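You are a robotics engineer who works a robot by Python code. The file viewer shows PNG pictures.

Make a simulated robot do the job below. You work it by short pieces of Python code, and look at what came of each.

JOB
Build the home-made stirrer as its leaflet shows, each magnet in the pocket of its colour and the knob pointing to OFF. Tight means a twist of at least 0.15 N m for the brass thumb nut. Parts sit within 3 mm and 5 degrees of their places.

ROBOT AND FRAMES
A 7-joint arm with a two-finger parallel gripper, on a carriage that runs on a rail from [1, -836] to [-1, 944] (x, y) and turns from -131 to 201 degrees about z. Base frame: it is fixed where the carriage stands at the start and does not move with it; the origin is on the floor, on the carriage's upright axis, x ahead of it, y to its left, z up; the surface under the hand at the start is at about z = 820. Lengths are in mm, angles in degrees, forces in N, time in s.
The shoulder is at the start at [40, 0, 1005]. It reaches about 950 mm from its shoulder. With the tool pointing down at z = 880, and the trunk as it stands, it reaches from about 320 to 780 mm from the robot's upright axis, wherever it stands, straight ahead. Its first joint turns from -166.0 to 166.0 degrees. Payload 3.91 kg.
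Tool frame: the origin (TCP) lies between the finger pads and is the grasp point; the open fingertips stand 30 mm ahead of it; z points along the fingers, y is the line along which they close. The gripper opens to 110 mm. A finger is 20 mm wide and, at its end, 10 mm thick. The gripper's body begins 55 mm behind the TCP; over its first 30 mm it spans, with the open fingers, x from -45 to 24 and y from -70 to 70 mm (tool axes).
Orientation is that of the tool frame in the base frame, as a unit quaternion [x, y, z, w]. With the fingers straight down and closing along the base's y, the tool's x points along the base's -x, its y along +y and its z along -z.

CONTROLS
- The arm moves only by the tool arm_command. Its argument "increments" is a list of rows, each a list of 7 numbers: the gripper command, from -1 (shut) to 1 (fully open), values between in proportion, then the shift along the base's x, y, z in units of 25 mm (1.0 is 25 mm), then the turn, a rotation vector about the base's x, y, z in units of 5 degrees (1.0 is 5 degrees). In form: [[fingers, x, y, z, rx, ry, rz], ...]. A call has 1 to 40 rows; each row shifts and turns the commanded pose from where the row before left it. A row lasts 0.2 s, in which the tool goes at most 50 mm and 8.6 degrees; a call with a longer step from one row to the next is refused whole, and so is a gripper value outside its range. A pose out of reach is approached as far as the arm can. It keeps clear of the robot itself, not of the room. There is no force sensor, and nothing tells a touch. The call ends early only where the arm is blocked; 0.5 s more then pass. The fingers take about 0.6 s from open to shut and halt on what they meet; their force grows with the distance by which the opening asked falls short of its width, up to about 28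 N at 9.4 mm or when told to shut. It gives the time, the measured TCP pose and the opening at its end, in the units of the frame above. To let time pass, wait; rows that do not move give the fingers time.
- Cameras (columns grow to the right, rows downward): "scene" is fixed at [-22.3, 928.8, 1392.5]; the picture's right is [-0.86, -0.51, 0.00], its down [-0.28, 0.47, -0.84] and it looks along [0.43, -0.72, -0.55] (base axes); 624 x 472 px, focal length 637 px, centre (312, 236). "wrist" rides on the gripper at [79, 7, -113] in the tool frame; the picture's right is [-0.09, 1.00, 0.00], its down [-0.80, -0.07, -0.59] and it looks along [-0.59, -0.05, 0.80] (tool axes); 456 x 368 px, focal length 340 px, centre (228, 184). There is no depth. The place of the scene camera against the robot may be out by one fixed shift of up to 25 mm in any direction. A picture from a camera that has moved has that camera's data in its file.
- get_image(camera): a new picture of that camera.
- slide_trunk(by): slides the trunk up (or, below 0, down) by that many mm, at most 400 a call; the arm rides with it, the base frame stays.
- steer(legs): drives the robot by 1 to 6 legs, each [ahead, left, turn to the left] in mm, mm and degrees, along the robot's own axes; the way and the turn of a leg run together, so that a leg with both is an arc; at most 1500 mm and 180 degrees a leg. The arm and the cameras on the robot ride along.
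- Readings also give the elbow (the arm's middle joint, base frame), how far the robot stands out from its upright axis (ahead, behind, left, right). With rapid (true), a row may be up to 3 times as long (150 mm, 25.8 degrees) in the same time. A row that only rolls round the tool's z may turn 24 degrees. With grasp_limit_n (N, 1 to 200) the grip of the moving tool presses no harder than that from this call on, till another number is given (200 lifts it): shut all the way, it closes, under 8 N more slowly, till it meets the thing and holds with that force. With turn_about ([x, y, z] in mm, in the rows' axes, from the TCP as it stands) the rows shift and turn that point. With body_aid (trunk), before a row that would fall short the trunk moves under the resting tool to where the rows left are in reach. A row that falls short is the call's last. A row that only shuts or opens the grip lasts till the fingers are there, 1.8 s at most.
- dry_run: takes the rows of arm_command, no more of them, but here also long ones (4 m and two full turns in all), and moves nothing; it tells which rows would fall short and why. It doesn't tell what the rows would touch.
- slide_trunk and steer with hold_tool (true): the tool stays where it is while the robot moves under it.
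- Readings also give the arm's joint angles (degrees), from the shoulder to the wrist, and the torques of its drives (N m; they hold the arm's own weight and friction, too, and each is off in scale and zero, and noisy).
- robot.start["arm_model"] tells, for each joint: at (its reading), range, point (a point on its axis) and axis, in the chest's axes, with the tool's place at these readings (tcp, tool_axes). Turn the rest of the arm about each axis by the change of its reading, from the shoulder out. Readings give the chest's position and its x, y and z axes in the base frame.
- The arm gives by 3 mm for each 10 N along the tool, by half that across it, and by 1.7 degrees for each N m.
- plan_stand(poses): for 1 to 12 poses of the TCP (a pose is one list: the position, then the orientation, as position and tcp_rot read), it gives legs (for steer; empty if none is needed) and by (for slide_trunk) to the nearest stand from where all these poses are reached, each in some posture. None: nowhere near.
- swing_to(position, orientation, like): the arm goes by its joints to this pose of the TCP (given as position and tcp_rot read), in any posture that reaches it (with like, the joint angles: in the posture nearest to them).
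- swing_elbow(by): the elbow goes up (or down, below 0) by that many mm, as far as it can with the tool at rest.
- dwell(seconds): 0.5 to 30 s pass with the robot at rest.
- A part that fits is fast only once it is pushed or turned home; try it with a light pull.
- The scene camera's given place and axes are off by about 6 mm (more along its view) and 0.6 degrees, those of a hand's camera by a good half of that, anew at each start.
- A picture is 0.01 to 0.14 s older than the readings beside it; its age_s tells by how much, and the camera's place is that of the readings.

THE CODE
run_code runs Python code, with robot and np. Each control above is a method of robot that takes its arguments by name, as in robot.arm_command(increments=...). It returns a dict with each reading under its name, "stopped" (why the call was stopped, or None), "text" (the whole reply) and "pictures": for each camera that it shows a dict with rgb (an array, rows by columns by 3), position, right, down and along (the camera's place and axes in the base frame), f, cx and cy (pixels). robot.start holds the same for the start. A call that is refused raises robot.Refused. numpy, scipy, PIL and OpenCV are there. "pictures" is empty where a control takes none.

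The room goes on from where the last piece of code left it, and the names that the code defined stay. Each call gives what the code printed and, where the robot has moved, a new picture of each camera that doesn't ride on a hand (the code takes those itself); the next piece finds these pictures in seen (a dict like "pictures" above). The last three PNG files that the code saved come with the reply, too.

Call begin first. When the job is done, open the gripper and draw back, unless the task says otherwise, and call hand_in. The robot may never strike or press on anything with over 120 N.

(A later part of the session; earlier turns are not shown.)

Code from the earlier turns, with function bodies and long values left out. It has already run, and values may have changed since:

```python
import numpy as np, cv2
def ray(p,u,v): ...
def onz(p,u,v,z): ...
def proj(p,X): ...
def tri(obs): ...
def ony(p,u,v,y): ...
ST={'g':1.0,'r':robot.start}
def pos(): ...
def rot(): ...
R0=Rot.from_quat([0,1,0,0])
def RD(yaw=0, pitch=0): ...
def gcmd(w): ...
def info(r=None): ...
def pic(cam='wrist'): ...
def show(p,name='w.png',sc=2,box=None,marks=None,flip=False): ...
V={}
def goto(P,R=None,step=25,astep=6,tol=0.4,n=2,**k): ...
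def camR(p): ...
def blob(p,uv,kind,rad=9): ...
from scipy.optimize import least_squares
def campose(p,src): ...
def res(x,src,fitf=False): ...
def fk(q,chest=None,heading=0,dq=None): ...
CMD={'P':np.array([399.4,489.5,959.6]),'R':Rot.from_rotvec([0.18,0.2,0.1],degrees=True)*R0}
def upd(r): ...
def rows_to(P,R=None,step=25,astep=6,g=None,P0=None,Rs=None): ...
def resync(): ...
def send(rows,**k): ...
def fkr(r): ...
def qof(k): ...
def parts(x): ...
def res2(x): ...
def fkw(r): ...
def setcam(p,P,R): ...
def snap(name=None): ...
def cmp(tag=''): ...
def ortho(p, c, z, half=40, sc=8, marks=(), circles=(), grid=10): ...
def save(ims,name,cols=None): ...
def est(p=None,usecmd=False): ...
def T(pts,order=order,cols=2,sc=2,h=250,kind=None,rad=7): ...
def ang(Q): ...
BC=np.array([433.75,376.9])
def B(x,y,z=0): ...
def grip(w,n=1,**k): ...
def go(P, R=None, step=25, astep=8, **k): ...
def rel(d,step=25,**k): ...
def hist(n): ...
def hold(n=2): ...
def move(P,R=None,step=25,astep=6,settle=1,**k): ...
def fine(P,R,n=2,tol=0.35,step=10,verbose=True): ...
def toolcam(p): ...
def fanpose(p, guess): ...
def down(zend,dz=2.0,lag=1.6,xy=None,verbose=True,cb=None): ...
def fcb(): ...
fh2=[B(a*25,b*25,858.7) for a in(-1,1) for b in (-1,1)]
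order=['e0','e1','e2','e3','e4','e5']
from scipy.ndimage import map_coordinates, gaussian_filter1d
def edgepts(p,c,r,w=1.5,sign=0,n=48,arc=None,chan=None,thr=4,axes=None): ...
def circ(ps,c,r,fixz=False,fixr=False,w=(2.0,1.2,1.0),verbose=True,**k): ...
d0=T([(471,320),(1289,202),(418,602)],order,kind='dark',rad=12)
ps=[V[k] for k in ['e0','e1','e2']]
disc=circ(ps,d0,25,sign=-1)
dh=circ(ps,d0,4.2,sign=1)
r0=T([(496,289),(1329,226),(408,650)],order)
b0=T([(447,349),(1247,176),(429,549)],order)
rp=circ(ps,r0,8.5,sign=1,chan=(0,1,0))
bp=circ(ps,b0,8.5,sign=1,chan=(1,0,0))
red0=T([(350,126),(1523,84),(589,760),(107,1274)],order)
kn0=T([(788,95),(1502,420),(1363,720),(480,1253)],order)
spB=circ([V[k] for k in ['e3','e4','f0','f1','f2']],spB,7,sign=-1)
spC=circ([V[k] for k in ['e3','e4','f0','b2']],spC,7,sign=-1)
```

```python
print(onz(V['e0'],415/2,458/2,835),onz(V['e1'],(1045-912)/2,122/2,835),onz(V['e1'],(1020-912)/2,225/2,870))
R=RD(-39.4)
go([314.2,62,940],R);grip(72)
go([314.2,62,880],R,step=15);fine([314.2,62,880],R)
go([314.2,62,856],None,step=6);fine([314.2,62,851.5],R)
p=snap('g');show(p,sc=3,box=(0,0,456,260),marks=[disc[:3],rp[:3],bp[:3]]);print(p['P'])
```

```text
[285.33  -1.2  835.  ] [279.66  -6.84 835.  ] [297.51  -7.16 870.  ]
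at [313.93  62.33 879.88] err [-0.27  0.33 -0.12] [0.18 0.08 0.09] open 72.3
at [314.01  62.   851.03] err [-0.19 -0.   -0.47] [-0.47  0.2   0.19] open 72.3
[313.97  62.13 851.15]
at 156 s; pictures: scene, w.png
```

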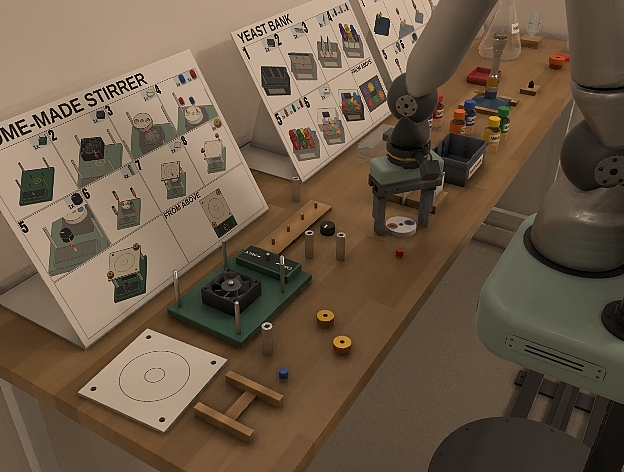

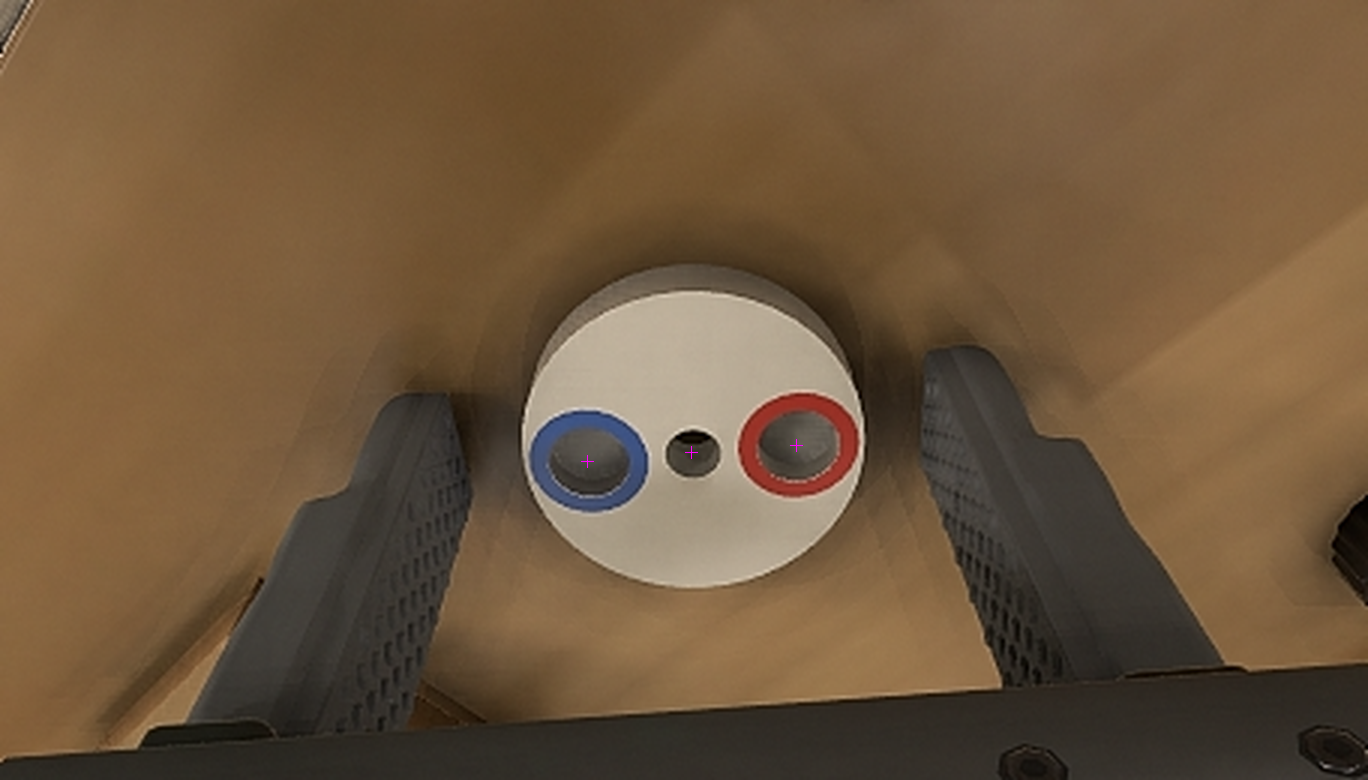

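```python
def hc(p):
    q=dict(p);setcam(q,np.zeros(3),R0);return q
def discinhand(p,z=-22.1):
    q=hc(p)
    a=circ([q],[0,0,z],26.05,fixr=True,sign=-1,arc=(0,60),w=(1.5,1),verbose=False) 
    h=circ([q],[0,0,z],4.16,fixz=True,sign=1,w=(1.5,1),verbose=False)
    r_=circ([q],[0,16,z],9.05,fixz=True,sign=1,chan=(0,1,0),w=(1.5,1),verbose=False);b_=circ([q],[0,-16,z],9.05,fixz=True,sign=1,chan=(1,0,0),w=(1.5,1),verbose=False)
    print('hole',h,'red',r_,'blue',b_,'dist',np.linalg.norm((r_-b_)[:2]),'ang',np.degrees(np.arctan2(*(r_-b_)[1::-1])));return h,r_,b_
discinhand(p)
grip(None,grasp_limit_n=20);send(hold(2));cmp();discinhand(snap())
rel([0,0,20],step=6);rel([0,0,70]);cmp();p=snap('dg');h,r_,b_=discinhand(p)
show(p,sc=3,box=(0,0,456,260))
```

```text
hole [  0.54   0.58 -22.1    4.21] red [  0.79  16.71 -22.1    9.18] blue [  0.5  -15.48 -22.1    9.11] dist 32.18540906841562 ang 89.48800290400615
 t 157.4 cmd [313.54  62.34 851.8 ] est-cmd [ 0.48 -0.34 -0.78] rot [-0.11  0.16  0.31] open 51.0 q [-23.8, 10.5, -11.3, 146.6, 4.1, 23.4, 48.2] 
hole [  0.6    0.03 -22.1    4.22] red [  0.83  16.1  -22.1    9.16] blue [  0.58 -16.09 -22.1    9.15] dist 32.18606350534155 ang 89.55293709979152
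 t 159.8 cmd [313.54  62.34 941.8 ] est-cmd [ 0.65 -0.25 -1.21] rot [-0.08  0.14  0.24] open 51.0 q [-25.1, -4.0, -11.7, 141.7, -1.8, 42.5, 54.1] 
hole [  0.56   0.03 -22.1    4.23] red [  0.83  16.1  -22.1    9.16] blue [  0.58 -16.09 -22.1    9.16] dist 32.194419649576155 ang 89.54130211462716
at 160 s; pictures: scene, w.png
```

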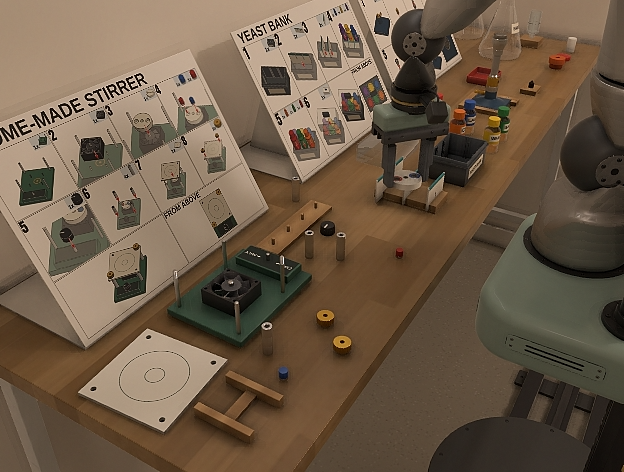

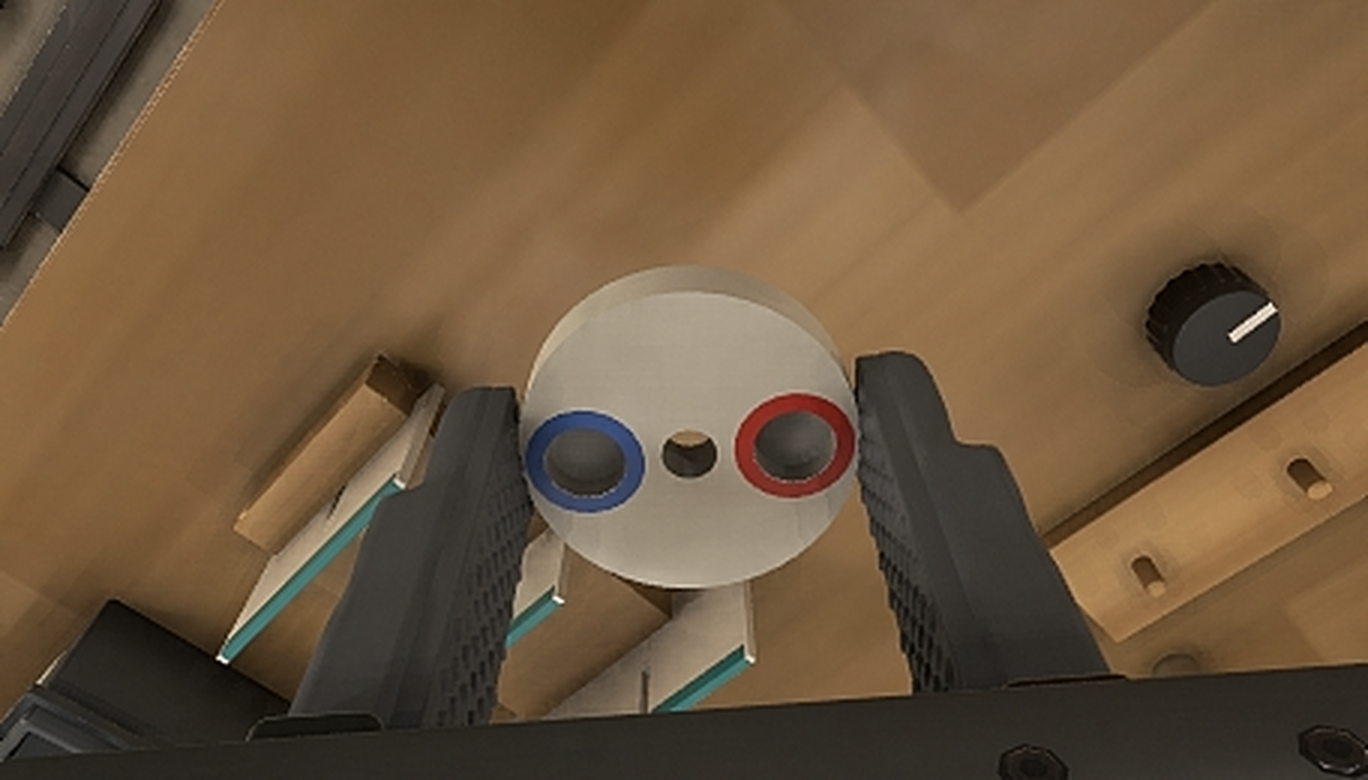

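```python
FC=np.array([433.85,376.6]);FZ=858.8
def FH(): return [np.array([*(B(a*25,b*25)[:2]-BC+FC),FZ]) for a in(-1,1) for b in (-1,1)]
def locate(p,pts,kind='dark',rad=10,maxe=4,zs=0.35,verbose=False):
    o=[]
    for X in pts:
        uv=proj(p,X);b=blob(p,uv,kind,rad)
        if b is not None and np.linalg.norm(b-uv)<maxe: o.append((X,b))
    if not o: return None
    def f(d): return np.concatenate([(proj(p,X-d)-b)/0.15 for X,b in o]+[d/[2,2,zs]])
    s_=least_squares(f,np.zeros(3))
    if verbose: print('n',len(o),'shift',s_.x,'res',s_.fun[:-3]*.15)
    return p['P']+s_.x
go([380,230,950],RD(20));R=RD(89.5)
go([FC[0],FC[1],945],R);go([FC[0],FC[1]-.1,915],R,step=12);fine([FC[0],FC[1]-.1,899],R)
p=snap('dp');print(p['P'],locate(p,FH(),verbose=True));discinhand(p,-21.3)
show(p,sc=3,box=(0,0,456,260),marks=FH()+[[*FC,864]])
```

```text
at [434.1  375.58 899.8 ] err [ 0.25 -0.92  0.8 ] [ 0.22  0.17 -0.13] open 51.0
n 2 shift [ 0.34  0.09 -0.11] res [-0.03  0.03  0.03 -0.04]
[434.1  375.5  899.82] [434.44 375.59 899.71]
hole [  0.09   0.07 -21.3    4.18] red [  0.33  16.05 -21.3    9.11] blue [  0.06 -15.96 -21.3    9.08] dist 32.00781470618395 ang 89.51578282172923
at 167 s; pictures: scene, w.png
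```

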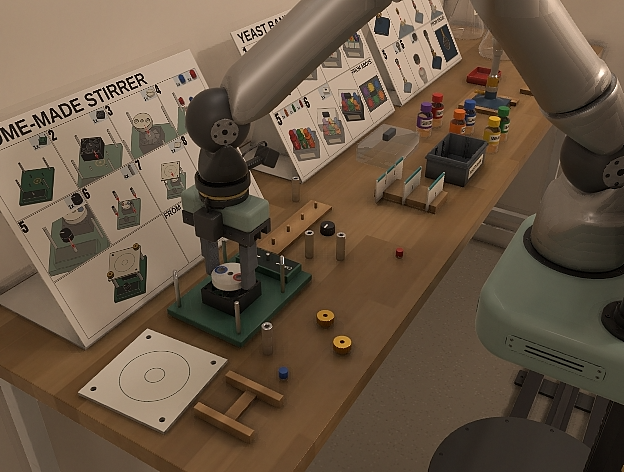

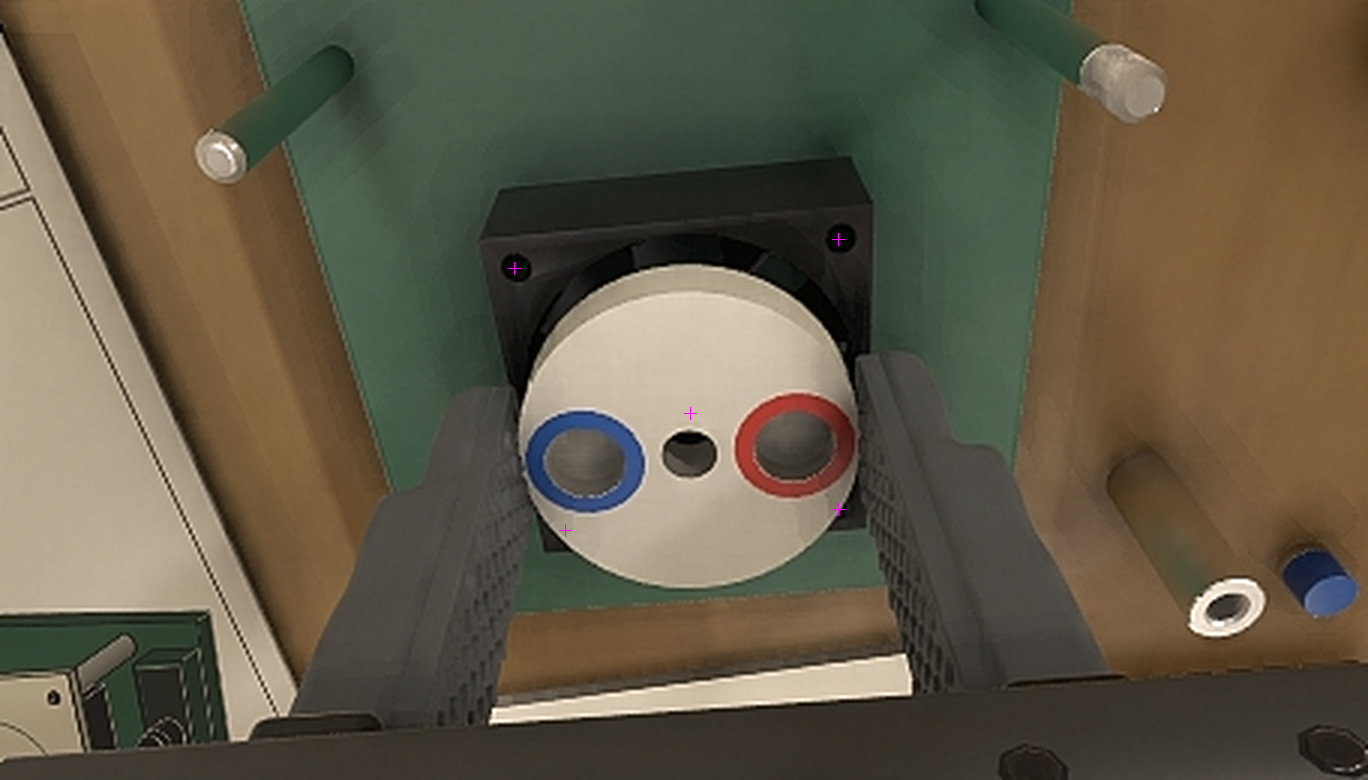

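```python
def servo(errf,tol=0.25,n=10,gain=0.6):
    for i in range(n):
        e=errf();print(' err',e)
        if np.linalg.norm(e[:2])<tol: return True
        move(CMD['P']+[-gain*e[0],-gain*e[1],0],None,settle=2)
    return False
def tip_world(p,P,tip): return P+(p['RR']*R0.inv()).apply(tip)
def derr():
    p=snap();P=locate(p,FH()[0:3:2]);return tip_world(p,P,[0.09,0.05,-31.3])-[*FC,FZ]
rel([0,0,-2],settle=2)
servo(derr)
down(888,dz=1.5,lag=1.8,cb=derr)
p=snap('dp');discinhand(p,-21.3);show(p,sc=3,box=(0,0,456,260))
```

```text
err [ 0.4  -0.55  7.1 ]
 err [-0.14  0.22  7.34]
 err [-0.13  0.18  7.22]
 z [433.75 376.45 896.26] lag 0.24 [-0.13  0.   -0.25] 51.0 [-20.17, 1.22, -6.47] [-0.03  0.15  6.19]
 z [434.09 376.57 894.95] lag 0.43 [-0.09 -0.07 -0.2 ] 51.0 [-19.61, 1.42, -6.59] [-0.13  0.22  4.64]
 z [433.46 376.31 893.  ] lag -0.02 [-0.17  0.05 -0.19] 51.0 [-20.0, 1.36, -6.71] [-0.01  0.32  3.21]
 z [433.99 376.89 891.66] lag 0.13 [-0.04 -0.03 -0.27] 51.0 [-20.22, 1.68, -6.65] [0.04 0.28 1.32]
 z [434.3  375.93 890.29] lag 0.27 [-0.17 -0.05 -0.27] 51.0 [-19.7, 1.52, -5.39] [0.16 0.02 0.43]
 z [433.77 376.62 890.82] lag 2.30 [-0.13 -0.26 -0.28] 51.0 [-18.05, 1.36, -5.52] [ 0.17 -0.03  0.61]
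hole [  0.08   0.07 -21.3    4.18] red [  0.33  16.06 -21.3    9.11] blue [  0.08 -15.96 -21.3    9.08] dist 32.01415668126844 ang 89.55488822041427
at 172 s; pictures: scene, w.png
```

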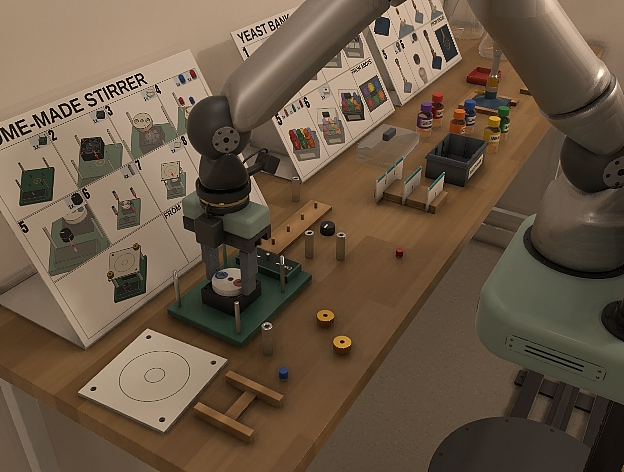

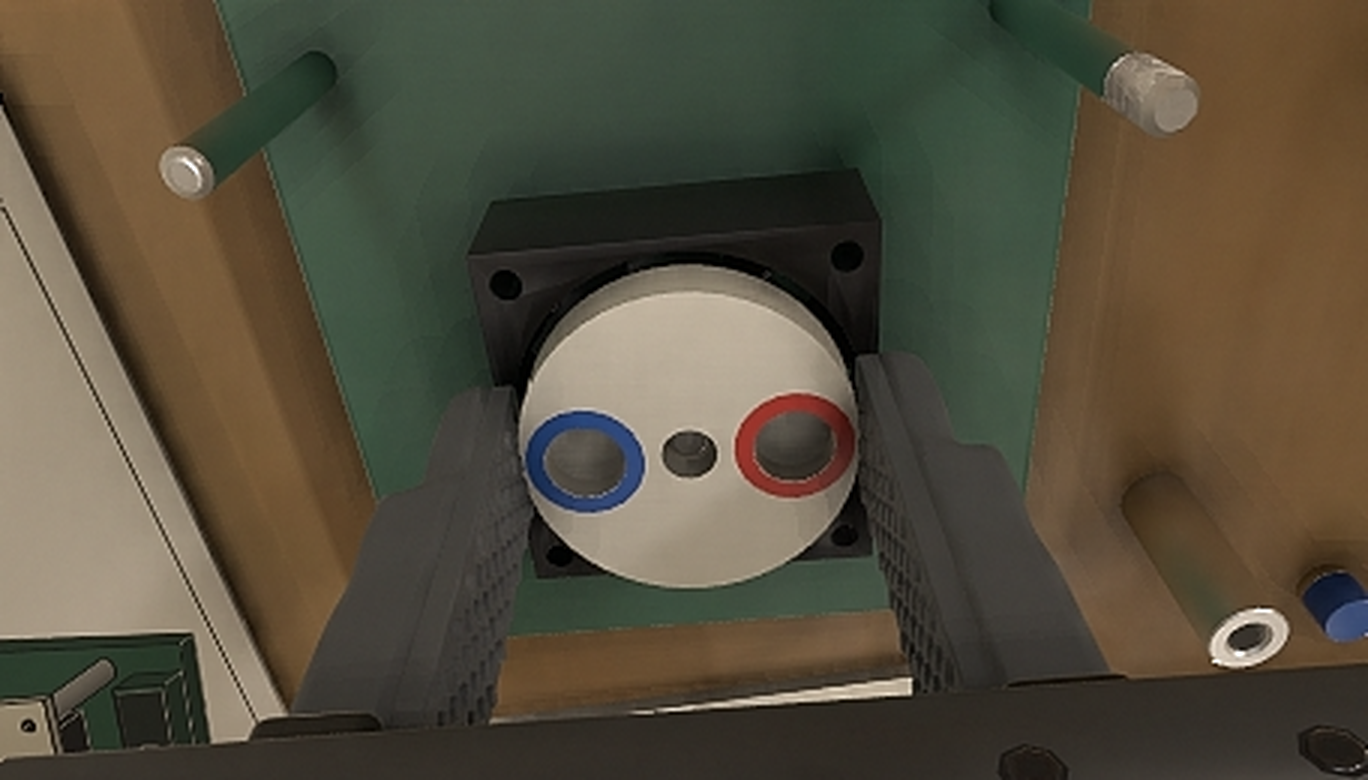

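```python
for i in range(2):
    rel([0,0,-1.5],step=1,settle=2);cmp();print(ST['r']['joint torques'],derr())
discinhand(snap(),-21.3)
rel([0,0,4.5],step=2,settle=2);cmp();print(derr())
grip(70,grasp_limit_n=200);send(hold(1));rel([0,0,20],step=10);rel([0,0,35]);snap('m0')
for nm,(x_,y_,z_,yaw,pit) in dict(m1=(415,377,945,0,0),m2=(300,440,935,0,0),m3=(300,420,935,90,0),m4=(270,365,930,0,0),m5=(285,385,930,-80,0)).items():
    r=move([x_,y_,z_],RD(yaw,pit),astep=8);snap(nm)
    if r['stopped']:break
order=['m0','m1','m2','m3','m4','m5']
save([cv2.resize(V[k]['rgb'][:250],None,fx=2,fy=2,interpolation=cv2.INTER_CUBIC) for k in order],'a.png',2)
ps=[V['m0'],V['m1']]
dh=circ(ps,[*FC,869],4.2,sign=1);rp=circ(ps,[FC[0]-16,FC[1],869],9,sign=1,chan=(0,1,0));bp=circ(ps,[FC[0]+16,FC[1],869],9,sign=1,chan=(1,0,0));print(np.degrees(np.arctan2(*(rp-bp)[1::-1])))
```

```text
t 172.6 cmd [432.93 377.04 886.78] est-cmd [ 1.27 -0.32  4.01] rot [-0.09 -0.37 -0.23] open 51.0 q [-34.5, 34.6, 12.6, 96.1, -9.3, 50.0, -38.5] 
[0.26, -16.83, 1.39, -5.46, 0.01, -0.24, 0.02] [0.12 0.   0.46]
 t 173.5 cmd [432.93 377.04 885.28] est-cmd [0.45 0.26 4.79] rot [-0.04 -0.22 -0.14] open 51.0 q [-34.5, 34.7, 12.7, 96.1, -9.2, 50.0, -38.6] 
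[0.15, -14.36, 1.35, -4.06, -0.11, -0.31, -0.02] [0.12 0.09 0.24]
hole [  0.15   0.09 -21.3    4.21] red [  0.35  16.09 -21.3    9.12] blue [  0.15 -15.96 -21.3    9.09] dist 32.050141401108924 ang 89.63656325086127
 t 174.6 cmd [432.93 377.04 889.78] est-cmd [ 0.79 -0.48  0.83] rot [-0.13 -0.03 -0.19] open 51.0 q [-34.3, 34.7, 12.8, 96.0, -9.1, 50.3, -38.7] 
[0.12 0.03 0.34]
circle [433.7  376.6  868.73   4.17] n [48, 48] mad 0.08
circle [417.71 376.81 869.     9.06] n [48, 48] mad 0.07
circle [449.7  376.35 868.98   9.07] n [48, 48] mad 0.07
179.19007624189626
at 190 s; pictures: scene, a.png
```

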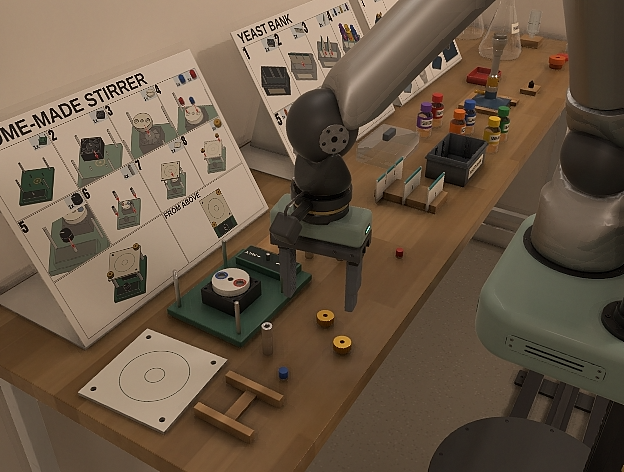

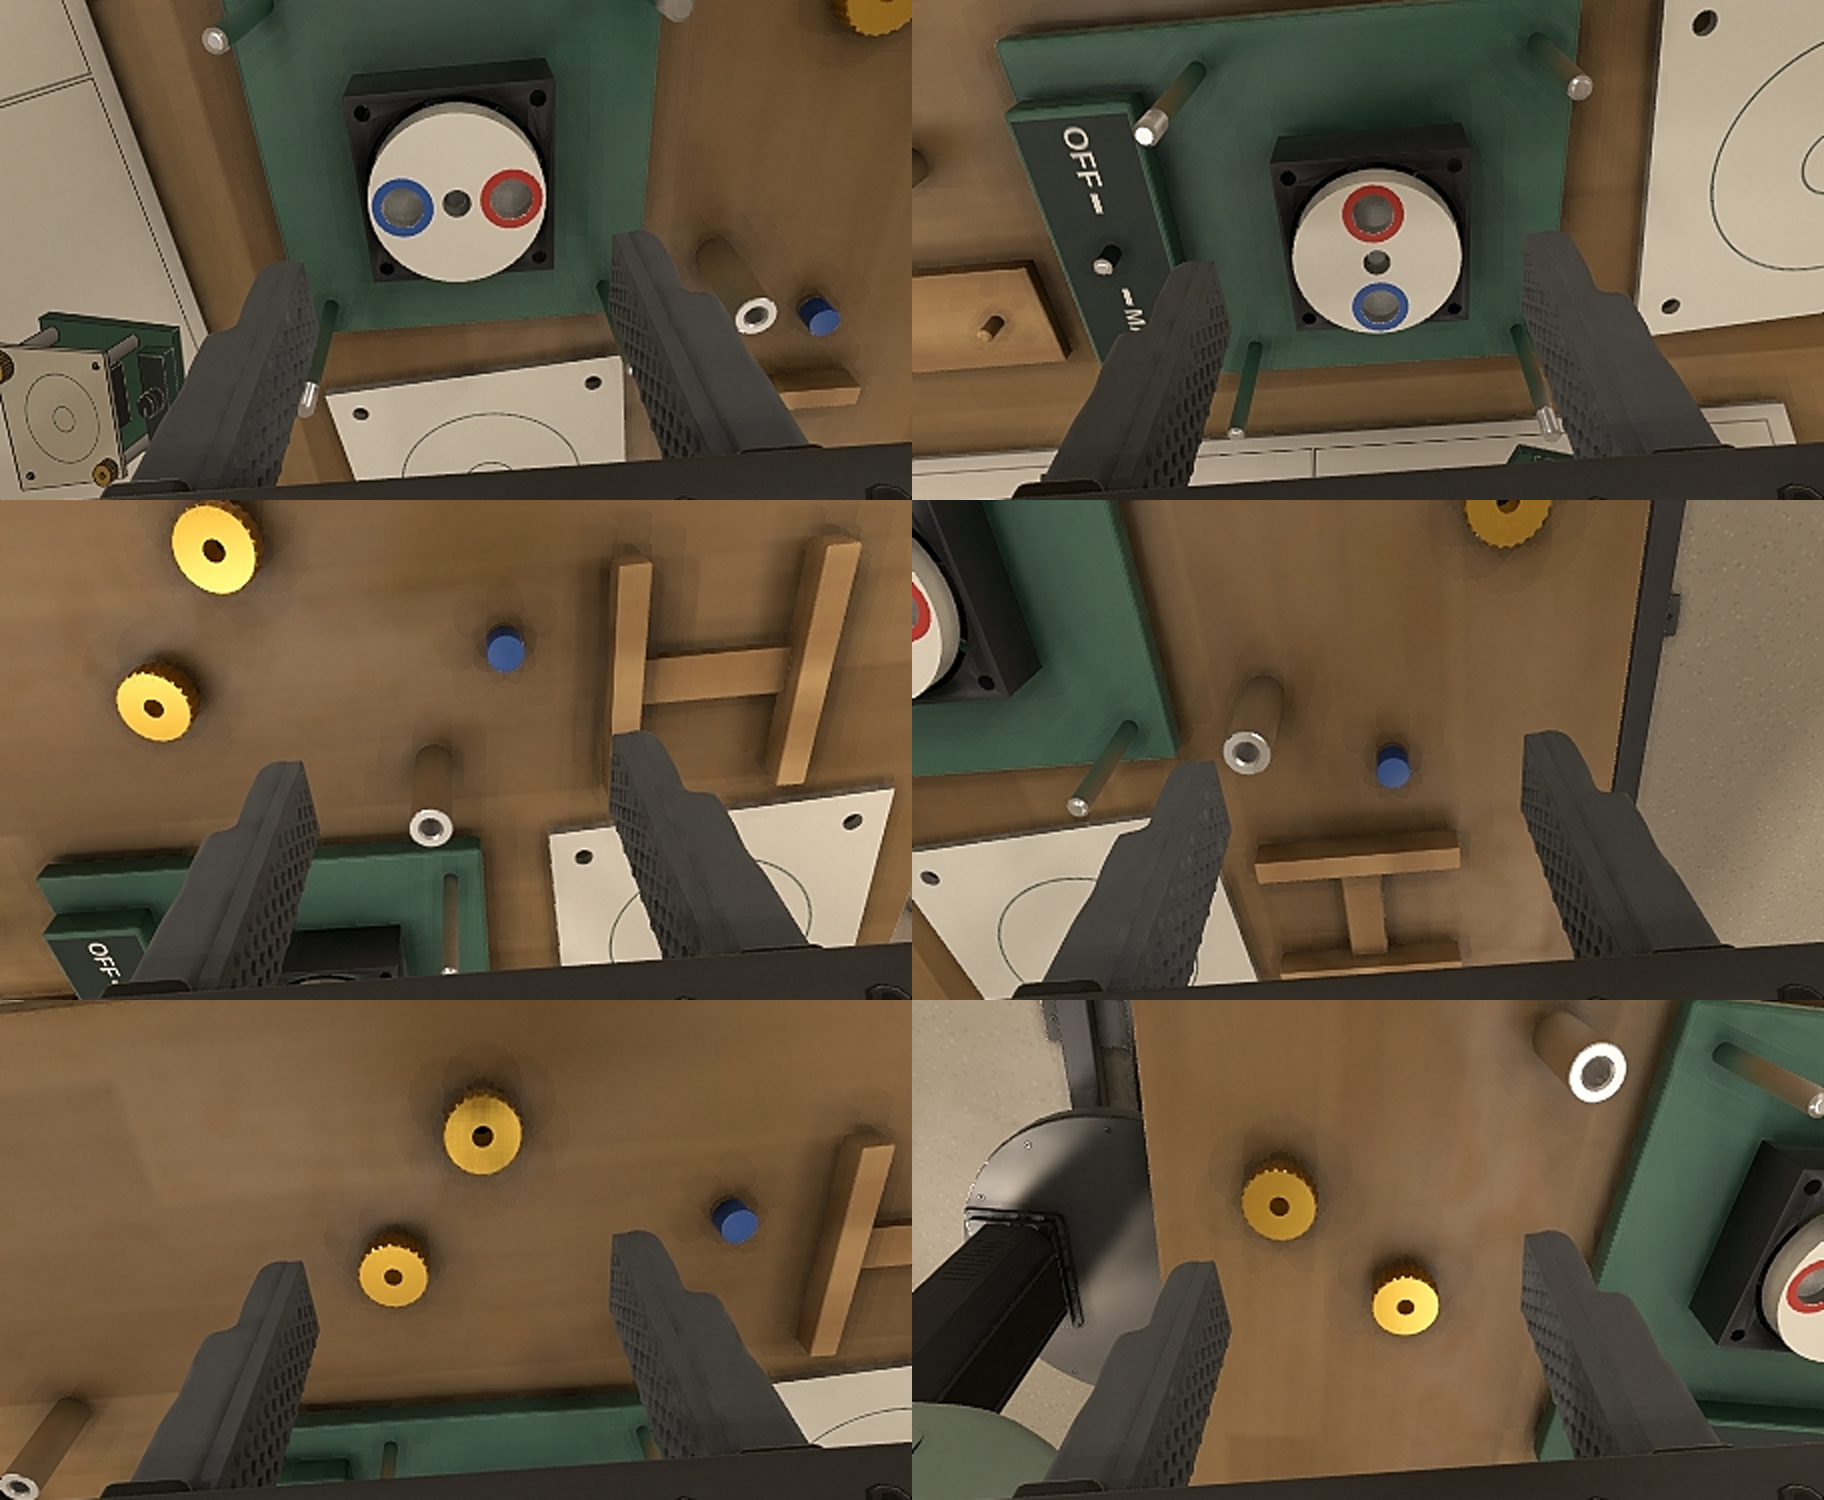

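```python
bl0=T([(505,653),(1393,773),(738,1225)],order)
blue=circ([V[k] for k in ['m2','m3','m4']],bl0,6,sign=-1,chan=(0,0,1),w=(1.5,1,1))
red=circ([V[k] for k in ['e0','e1','e2','f1']],red0,6,sign=-1,chan=(1,0,0),w=(1.5,1,1))
n1=T([(154,708),(393,1277),(1405,1307)],order,kind='dark',rad=9);n2=T([(214,550),(483,1136),(1279,1206)],order,kind='dark',rad=9)
n1h=circ([V[k] for k in ['m2','m4','m5']],n1,3,sign=1);n2h=circ([V[k] for k in ['m2','m4','m5']],n2,3,sign=1)
n1o=circ([V[k] for k in ['m2','m4','m5']],n1,12,sign=-1)
sA=T([(431,827),(1247,752),(1598,1072),(755,315)],order);spA=circ([V[k] for k in ['m2','m3','m5']],sA,7,sign=-1)
knob=circ([V[k] for k in ['e0','e3','e4']],[415.5,136,835],12,w=(1,1,1))
q=hc(V['dg'])
ims=[ortho(q,[0,16],z,12,20,circles=[(0.33,16.05,6.3)],grid=5) for z in (-21.3,-26.3,-27.3)]
ims+=[ortho(V['m4'],blue,blue[2],12,20,circles=[(blue[0],blue[1],blue[3])],grid=5),ortho(V['m4'],blue,819.8,12,20,circles=[(blue[0],blue[1],blue[3])],grid=5),ortho(V['e4'],red,red[2],12,20,circles=[(red[0],red[1],red[3])],grid=5)]
ims+=[ortho(V['m3'],spA,spA[2],12,20,circles=[(spA[0],spA[1],spA[3])],grid=5),ortho(V['m4'],n2h,n2h[2],15,16,circles=[(n2h[0],n2h[1],n2h[3])],grid=5),ortho(V['e3'],knob,knob[2],15,16,circles=[(knob[0],knob[1],knob[3])],grid=5)]
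save(ims,'a.png',3)
```

```text
[295.13 455.32 832.89] [-0.   0.2  0.1 -0.4  0.4 -0. ]
circle [295.27 455.42 833.72   5.89] n [48, 48, 48] mad 0.15
circle [281.98 138.24 832.78   5.78] n [48, 48, 48, 48] mad 0.16
[302.78 338.15 833.5 ] [-0.1  0.1  0.1 -0.3  0.1  0.1]
[257.38 372.62 833.51] [-0.   0.3  0.1 -0.3  0.   0. ]
circle [302.83 338.14 833.44   3.15] n [48, 48, 48] mad 0.12
circle [257.42 372.65 833.63   3.2 ] n [48, 48, 48] mad 0.11
circle [302.76 338.2  833.48  11.76] n [48, 48, 48] mad 0.12
[337.94 427.71 864.48] [ 0.1  0.1 -0.4  0.4 -0.5  0.   0.1 -0.3]
circle [337.76 427.6  865.45   6.86] n [48, 48, 48] mad 0.14
circle [415.65 135.68 835.37  11.71] n [48, 48, 48] mad 0.14
at 190 s; pictures: a.png
```

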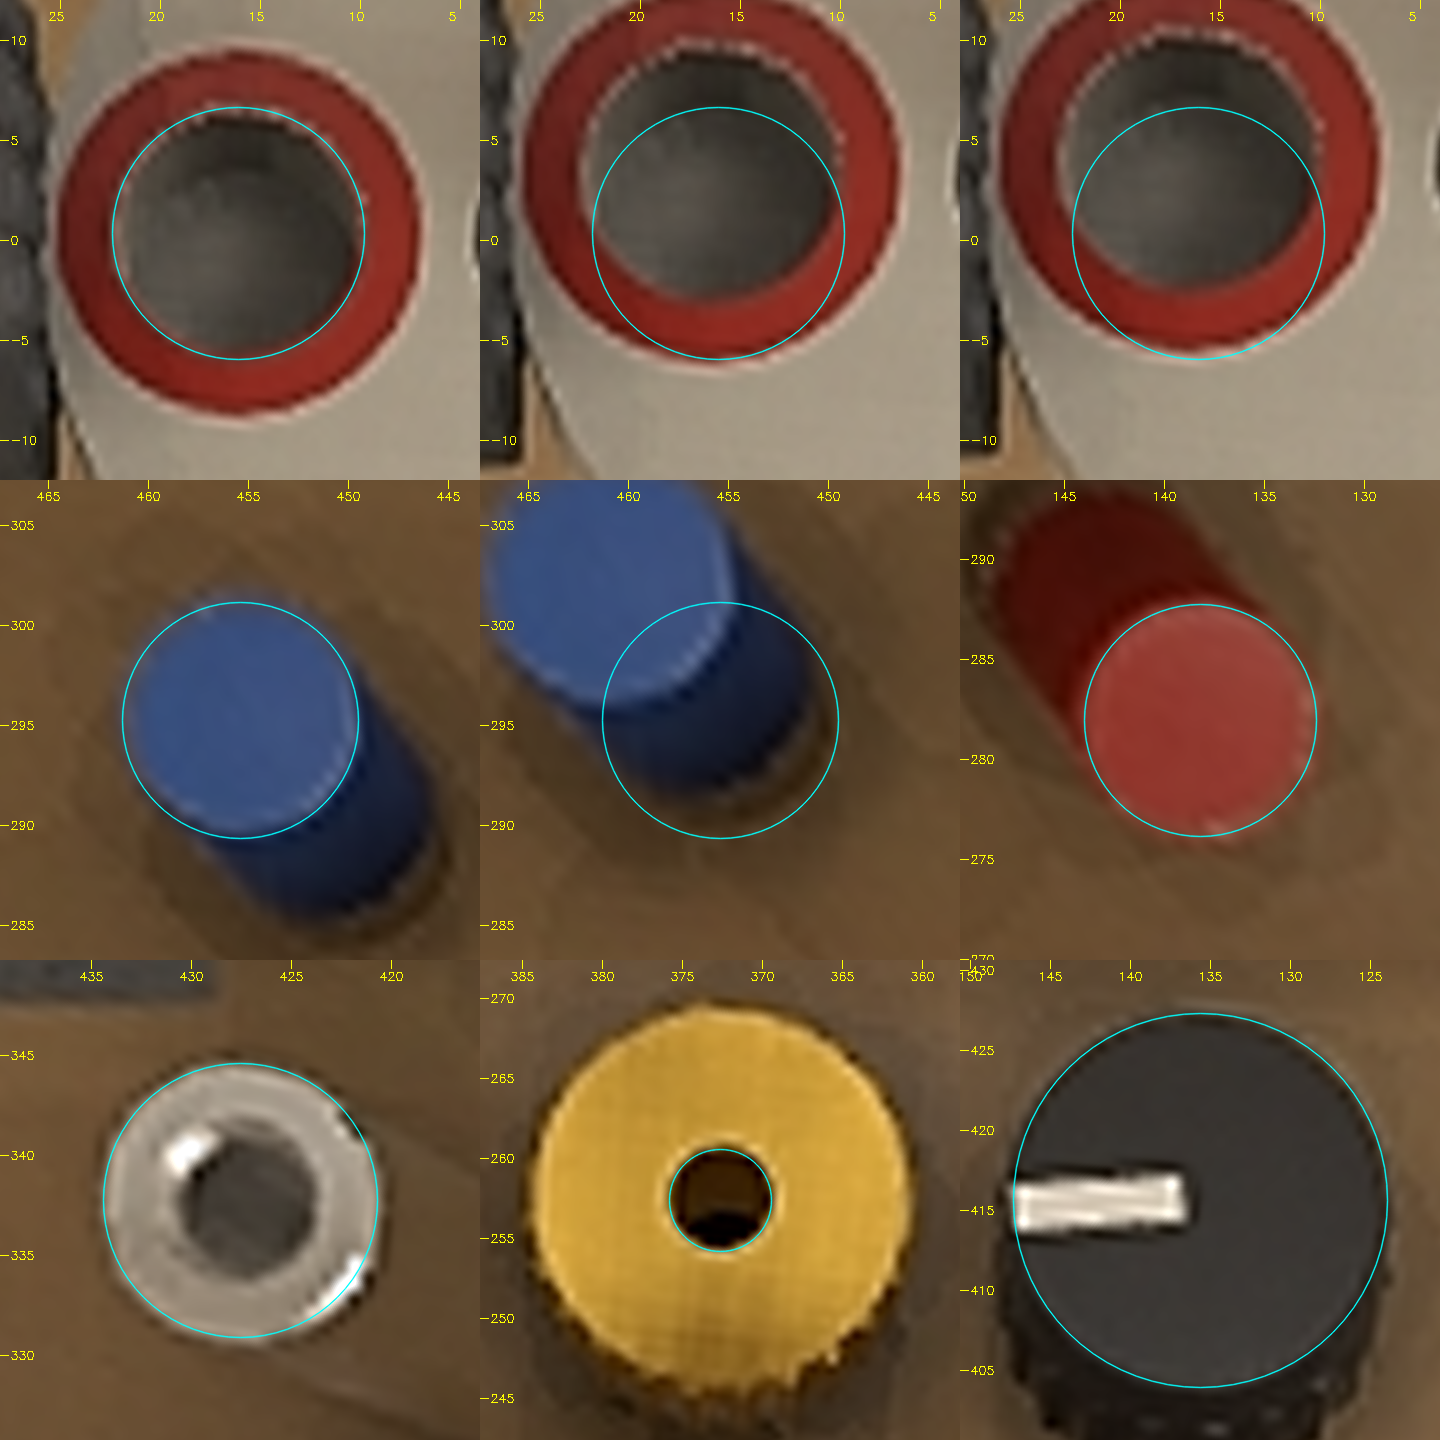

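```python
def approach(c,z,yaw,w,zsafe=945,pre=25):
    R=RD(yaw)
    if est()[0][2]<zsafe-3: rel([0,0,zsafe-est()[0][2]])
    ST['g']=gcmd(w)
    go([c[0],c[1],zsafe],R)
    go([c[0],c[1],z+pre],R,step=15);fine([c[0],c[1],z+pre],R,n=1,verbose=False)
    go([c[0],c[1],z],None,step=6);fine([c[0],c[1],z],R,n=2,tol=0.45)
    return snap('g')
print(onz(V['m2'],615/2,(735-500)/2,838))
p=approach(blue,857,0,28)
m=circ([p],[blue[0],blue[1],833.7],5.9,fixz=True,sign=-1,chan=(0,0,1),w=(1.5,1));print(p['P'])
show(p,sc=3,box=(0,0,456,260),marks=[blue[:3]])
```

```text
[324.27 490.45 838.  ]
at [295.05 455.71 857.56] err [-0.22  0.29  0.56] [ 0.13  0.06 -0.1 ] open 28.7
circle [295.38 455.74 833.7    5.84] n [48] mad 0.21
[295.07 455.57 857.49]
at 198 s; pictures: scene, w.png
```

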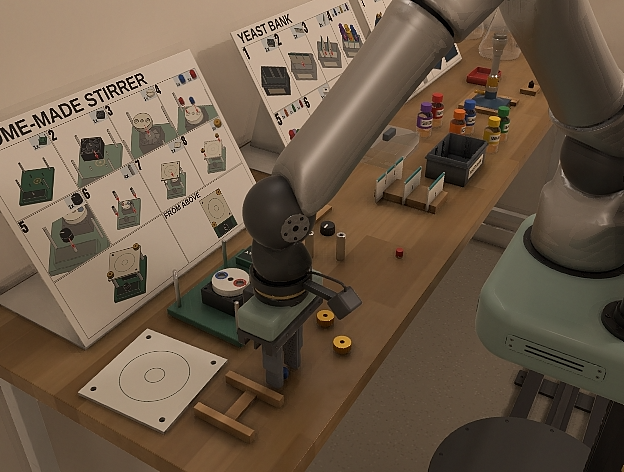

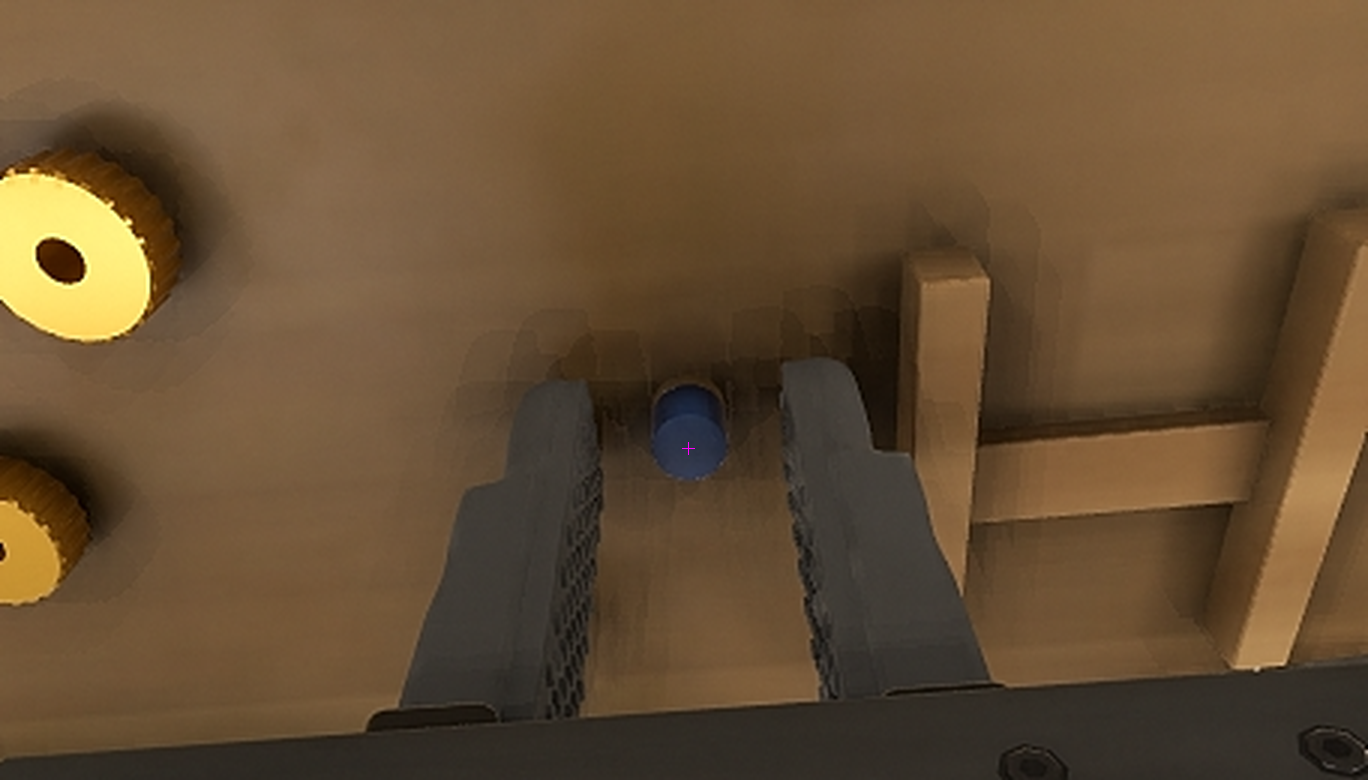

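```python
q0=hc(p);m0=circ([q0],[0.3,0.1,833.7-p['P'][2]],5.9,fixz=True,sign=-1,chan=(-1,0,1),w=(1.5,1));zg=p['P'][2]
grip(None,grasp_limit_n=15);send(hold(2));cmp()
rel([0,0,15],step=5);rel([0,0,75]);cmp();p=snap('mg');q=hc(p)
zt=833.7-zg
m1=circ([q],[0.3,0.1,zt],5.9,fixz=True,w=(1.5,1))
save([ortho(q0,[0,0],zt,15,20,circles=[(m0[0],m0[1],m0[3])],grid=5),ortho(q,[0,0],zt,15,20,circles=[(m1[0],m1[1],m1[3])],grid=5),ortho(q,[0,0],zt-14,15,20,circles=[(m1[0],m1[1],m1[3])],grid=5)],'a.png')
```

```text
circle [  0.07   0.07 -23.79   6.  ] n [48] mad 0.13
 t 200.2 cmd [293.97 456.92 856.86] est-cmd [ 1.08 -1.22  0.71] rot [ 0.11  0.33 -0.1 ] open 10.7 q [-61.4, 34.4, -0.8, 102.0, 0.8, 43.5, 60.3] 
 t 202.2 cmd [293.97 456.92 946.86] est-cmd [ 1.37 -1.15  1.25] rot [ 0.11  0.3  -0.08] open 10.7 q [-61.3, 26.7, -0.7, 98.1, 0.5, 55.1, 60.5] 
circle [  0.23   0.06 -23.79   5.84] n [48] mad 0.11
at 202 s; pictures: scene, a.png
```

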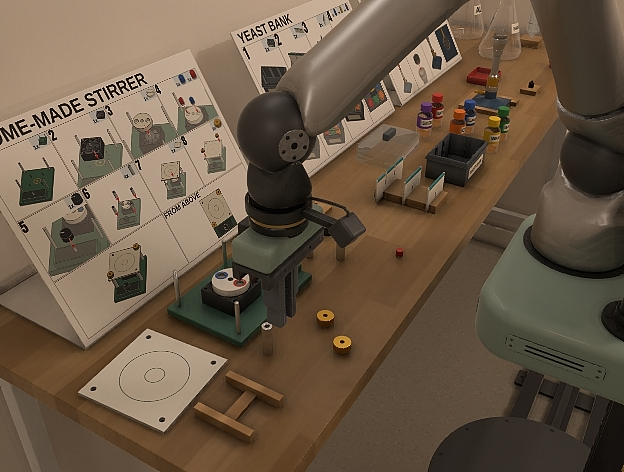

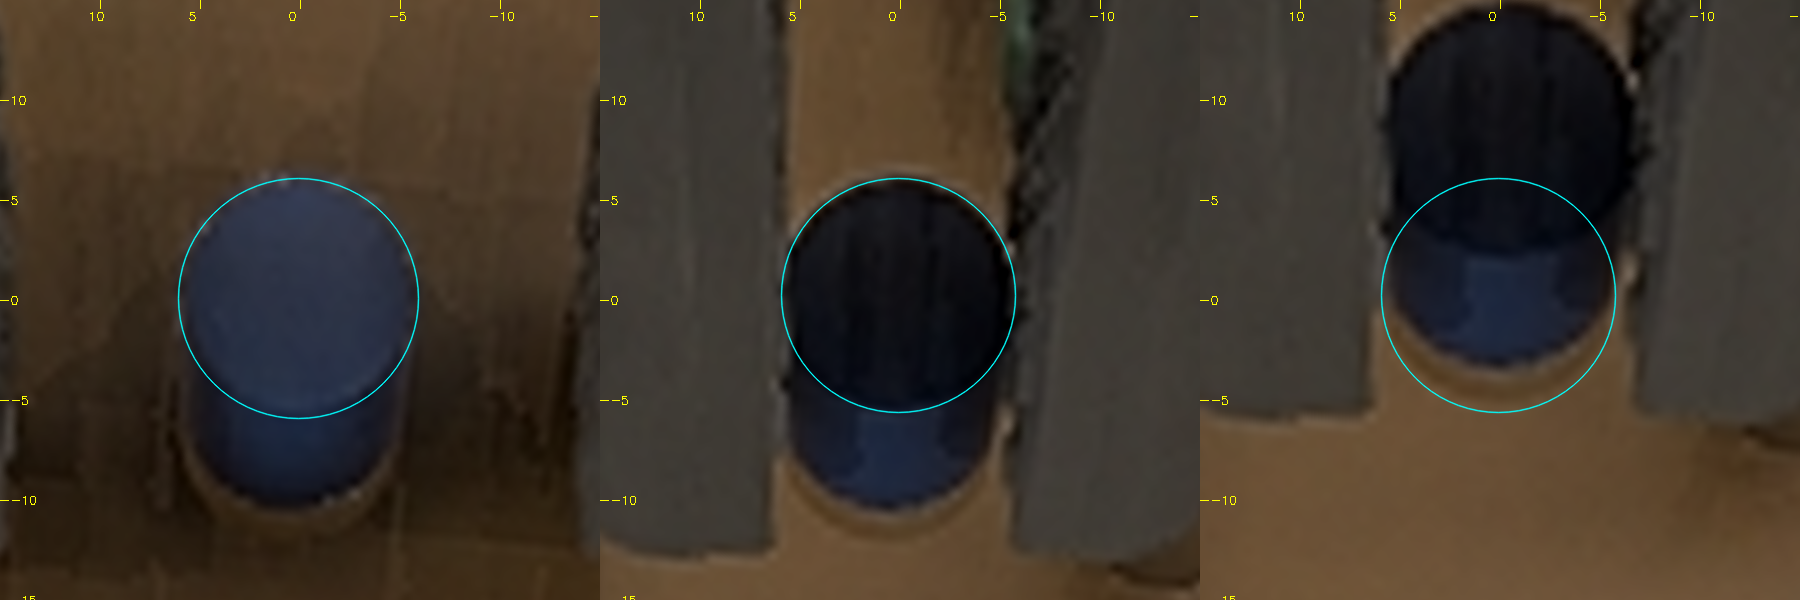

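```python
RP=np.array([417.7,376.82,868.95]);BP=np.array([449.7,376.35,868.95])
tipm=[0.15,0.06,-37.7]
def merr_blue():
    p=snap();c=circ([p],RP,9.06,fixz=True,sign=1,chan=(0,1,0),w=(2,1),verbose=False,arc=(180,110),fixr=True)
    P=p['P']-(c[:3]-RP);P2=locate(p,FH()[0:2])
    e=tip_world(p,P,tipm)-BP
    return np.r_[e,(P2-P)[:2] if P2 is not None else []]
R=RD(0)
go([BP[0],BP[1],950],R);go([BP[0],BP[1],920],R,step=12);fine([BP[0]-.15,BP[1],909],R)
servo(merr_blue)
p=snap();show(p,sc=5,box=(130,40,330,220),marks=[RP,BP]+FH())
```

```text
at [449.72 376.02 908.97] err [ 0.17 -0.33 -0.03] [ 0.05  0.11 -0.1 ] open 10.7
 err [-0.34 -0.03  2.43  0.09 -0.17]
 err [-0.2  -0.    2.52  0.03 -0.12]
at 207 s; pictures: scene, w.png
```

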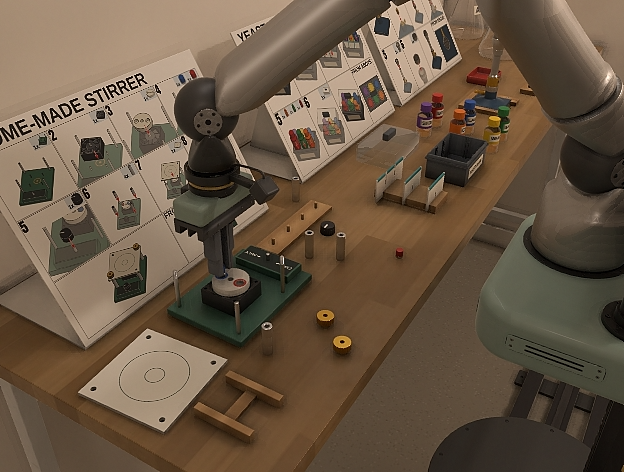

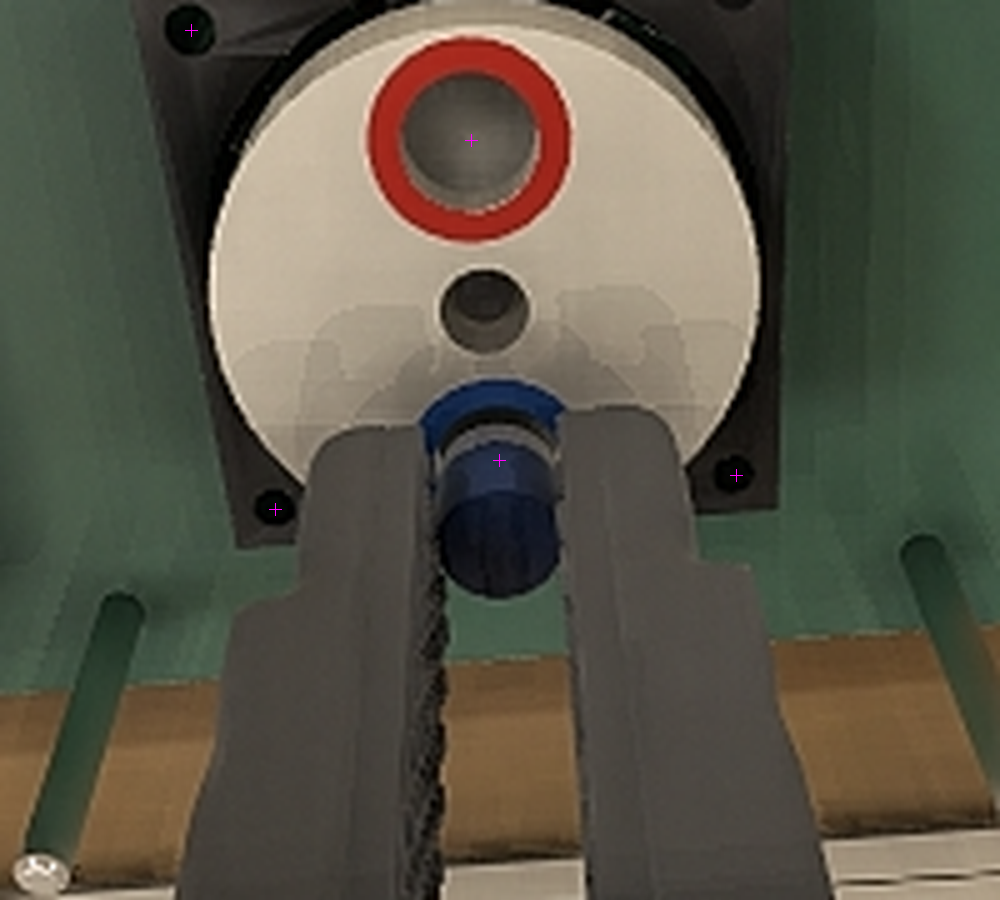

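```python
down(899,dz=1.3,lag=1.3,cb=merr_blue)
p=snap();show(p,sc=5,box=(130,40,330,220),marks=[RP,BP]);circ([hc(p)],[0.3,0.1,zt],5.9,fixz=True,w=(1.5,1))
```

```text
z [449.84 376.36 907.8 ] lag 0.08 [ 0.14  0.16 -0.21] 10.7 [-19.88, 0.35, -7.09] [-0.24  0.05  1.28  0.07 -0.21]
 z [449.14 376.69 905.7 ] lag -0.72 [ 0.11  0.23 -0.15] 10.7 [-20.43, -0.23, -6.75] [-0.19 -0.01 -0.9   0.18 -0.03]
 z [449.74 377.47 905.41] lag 0.29 [ 0.16  0.18 -0.15] 10.7 [-20.11, 0.23, -6.96] [ 0.2   0.33 -1.26  0.08 -0.16]
 z [449.87 376.99 903.27] lag -0.54 [ 0.08  0.22 -0.15] 10.7 [-20.33, -0.17, -7.17] [-0.03  0.31 -3.51  0.11 -0.09]
 z [449.58 377.27 901.71] lag -0.80 [ 0.1   0.22 -0.15] 10.7 [-20.63, 0.14, -6.58] [ 0.01  0.27 -4.8   0.03 -0.09]
 z [449.68 377.44 901.68] lag 0.46 [ 0.15  0.13 -0.15] 10.7 [-19.99, -0.24, -6.38] [-0.22  0.24 -4.85  0.16 -0.14]
 z [449.75 377.44 901.7 ] lag 1.78 [ 0.15  0.13 -0.15] 10.7 [-17.95, -0.01, -5.78] [-0.38  0.22 -4.83  0.13 -0.13]
circle [  0.3    0.05 -23.79   5.78] n [48] mad 0.12
at 210 s; pictures: scene, w.png
```

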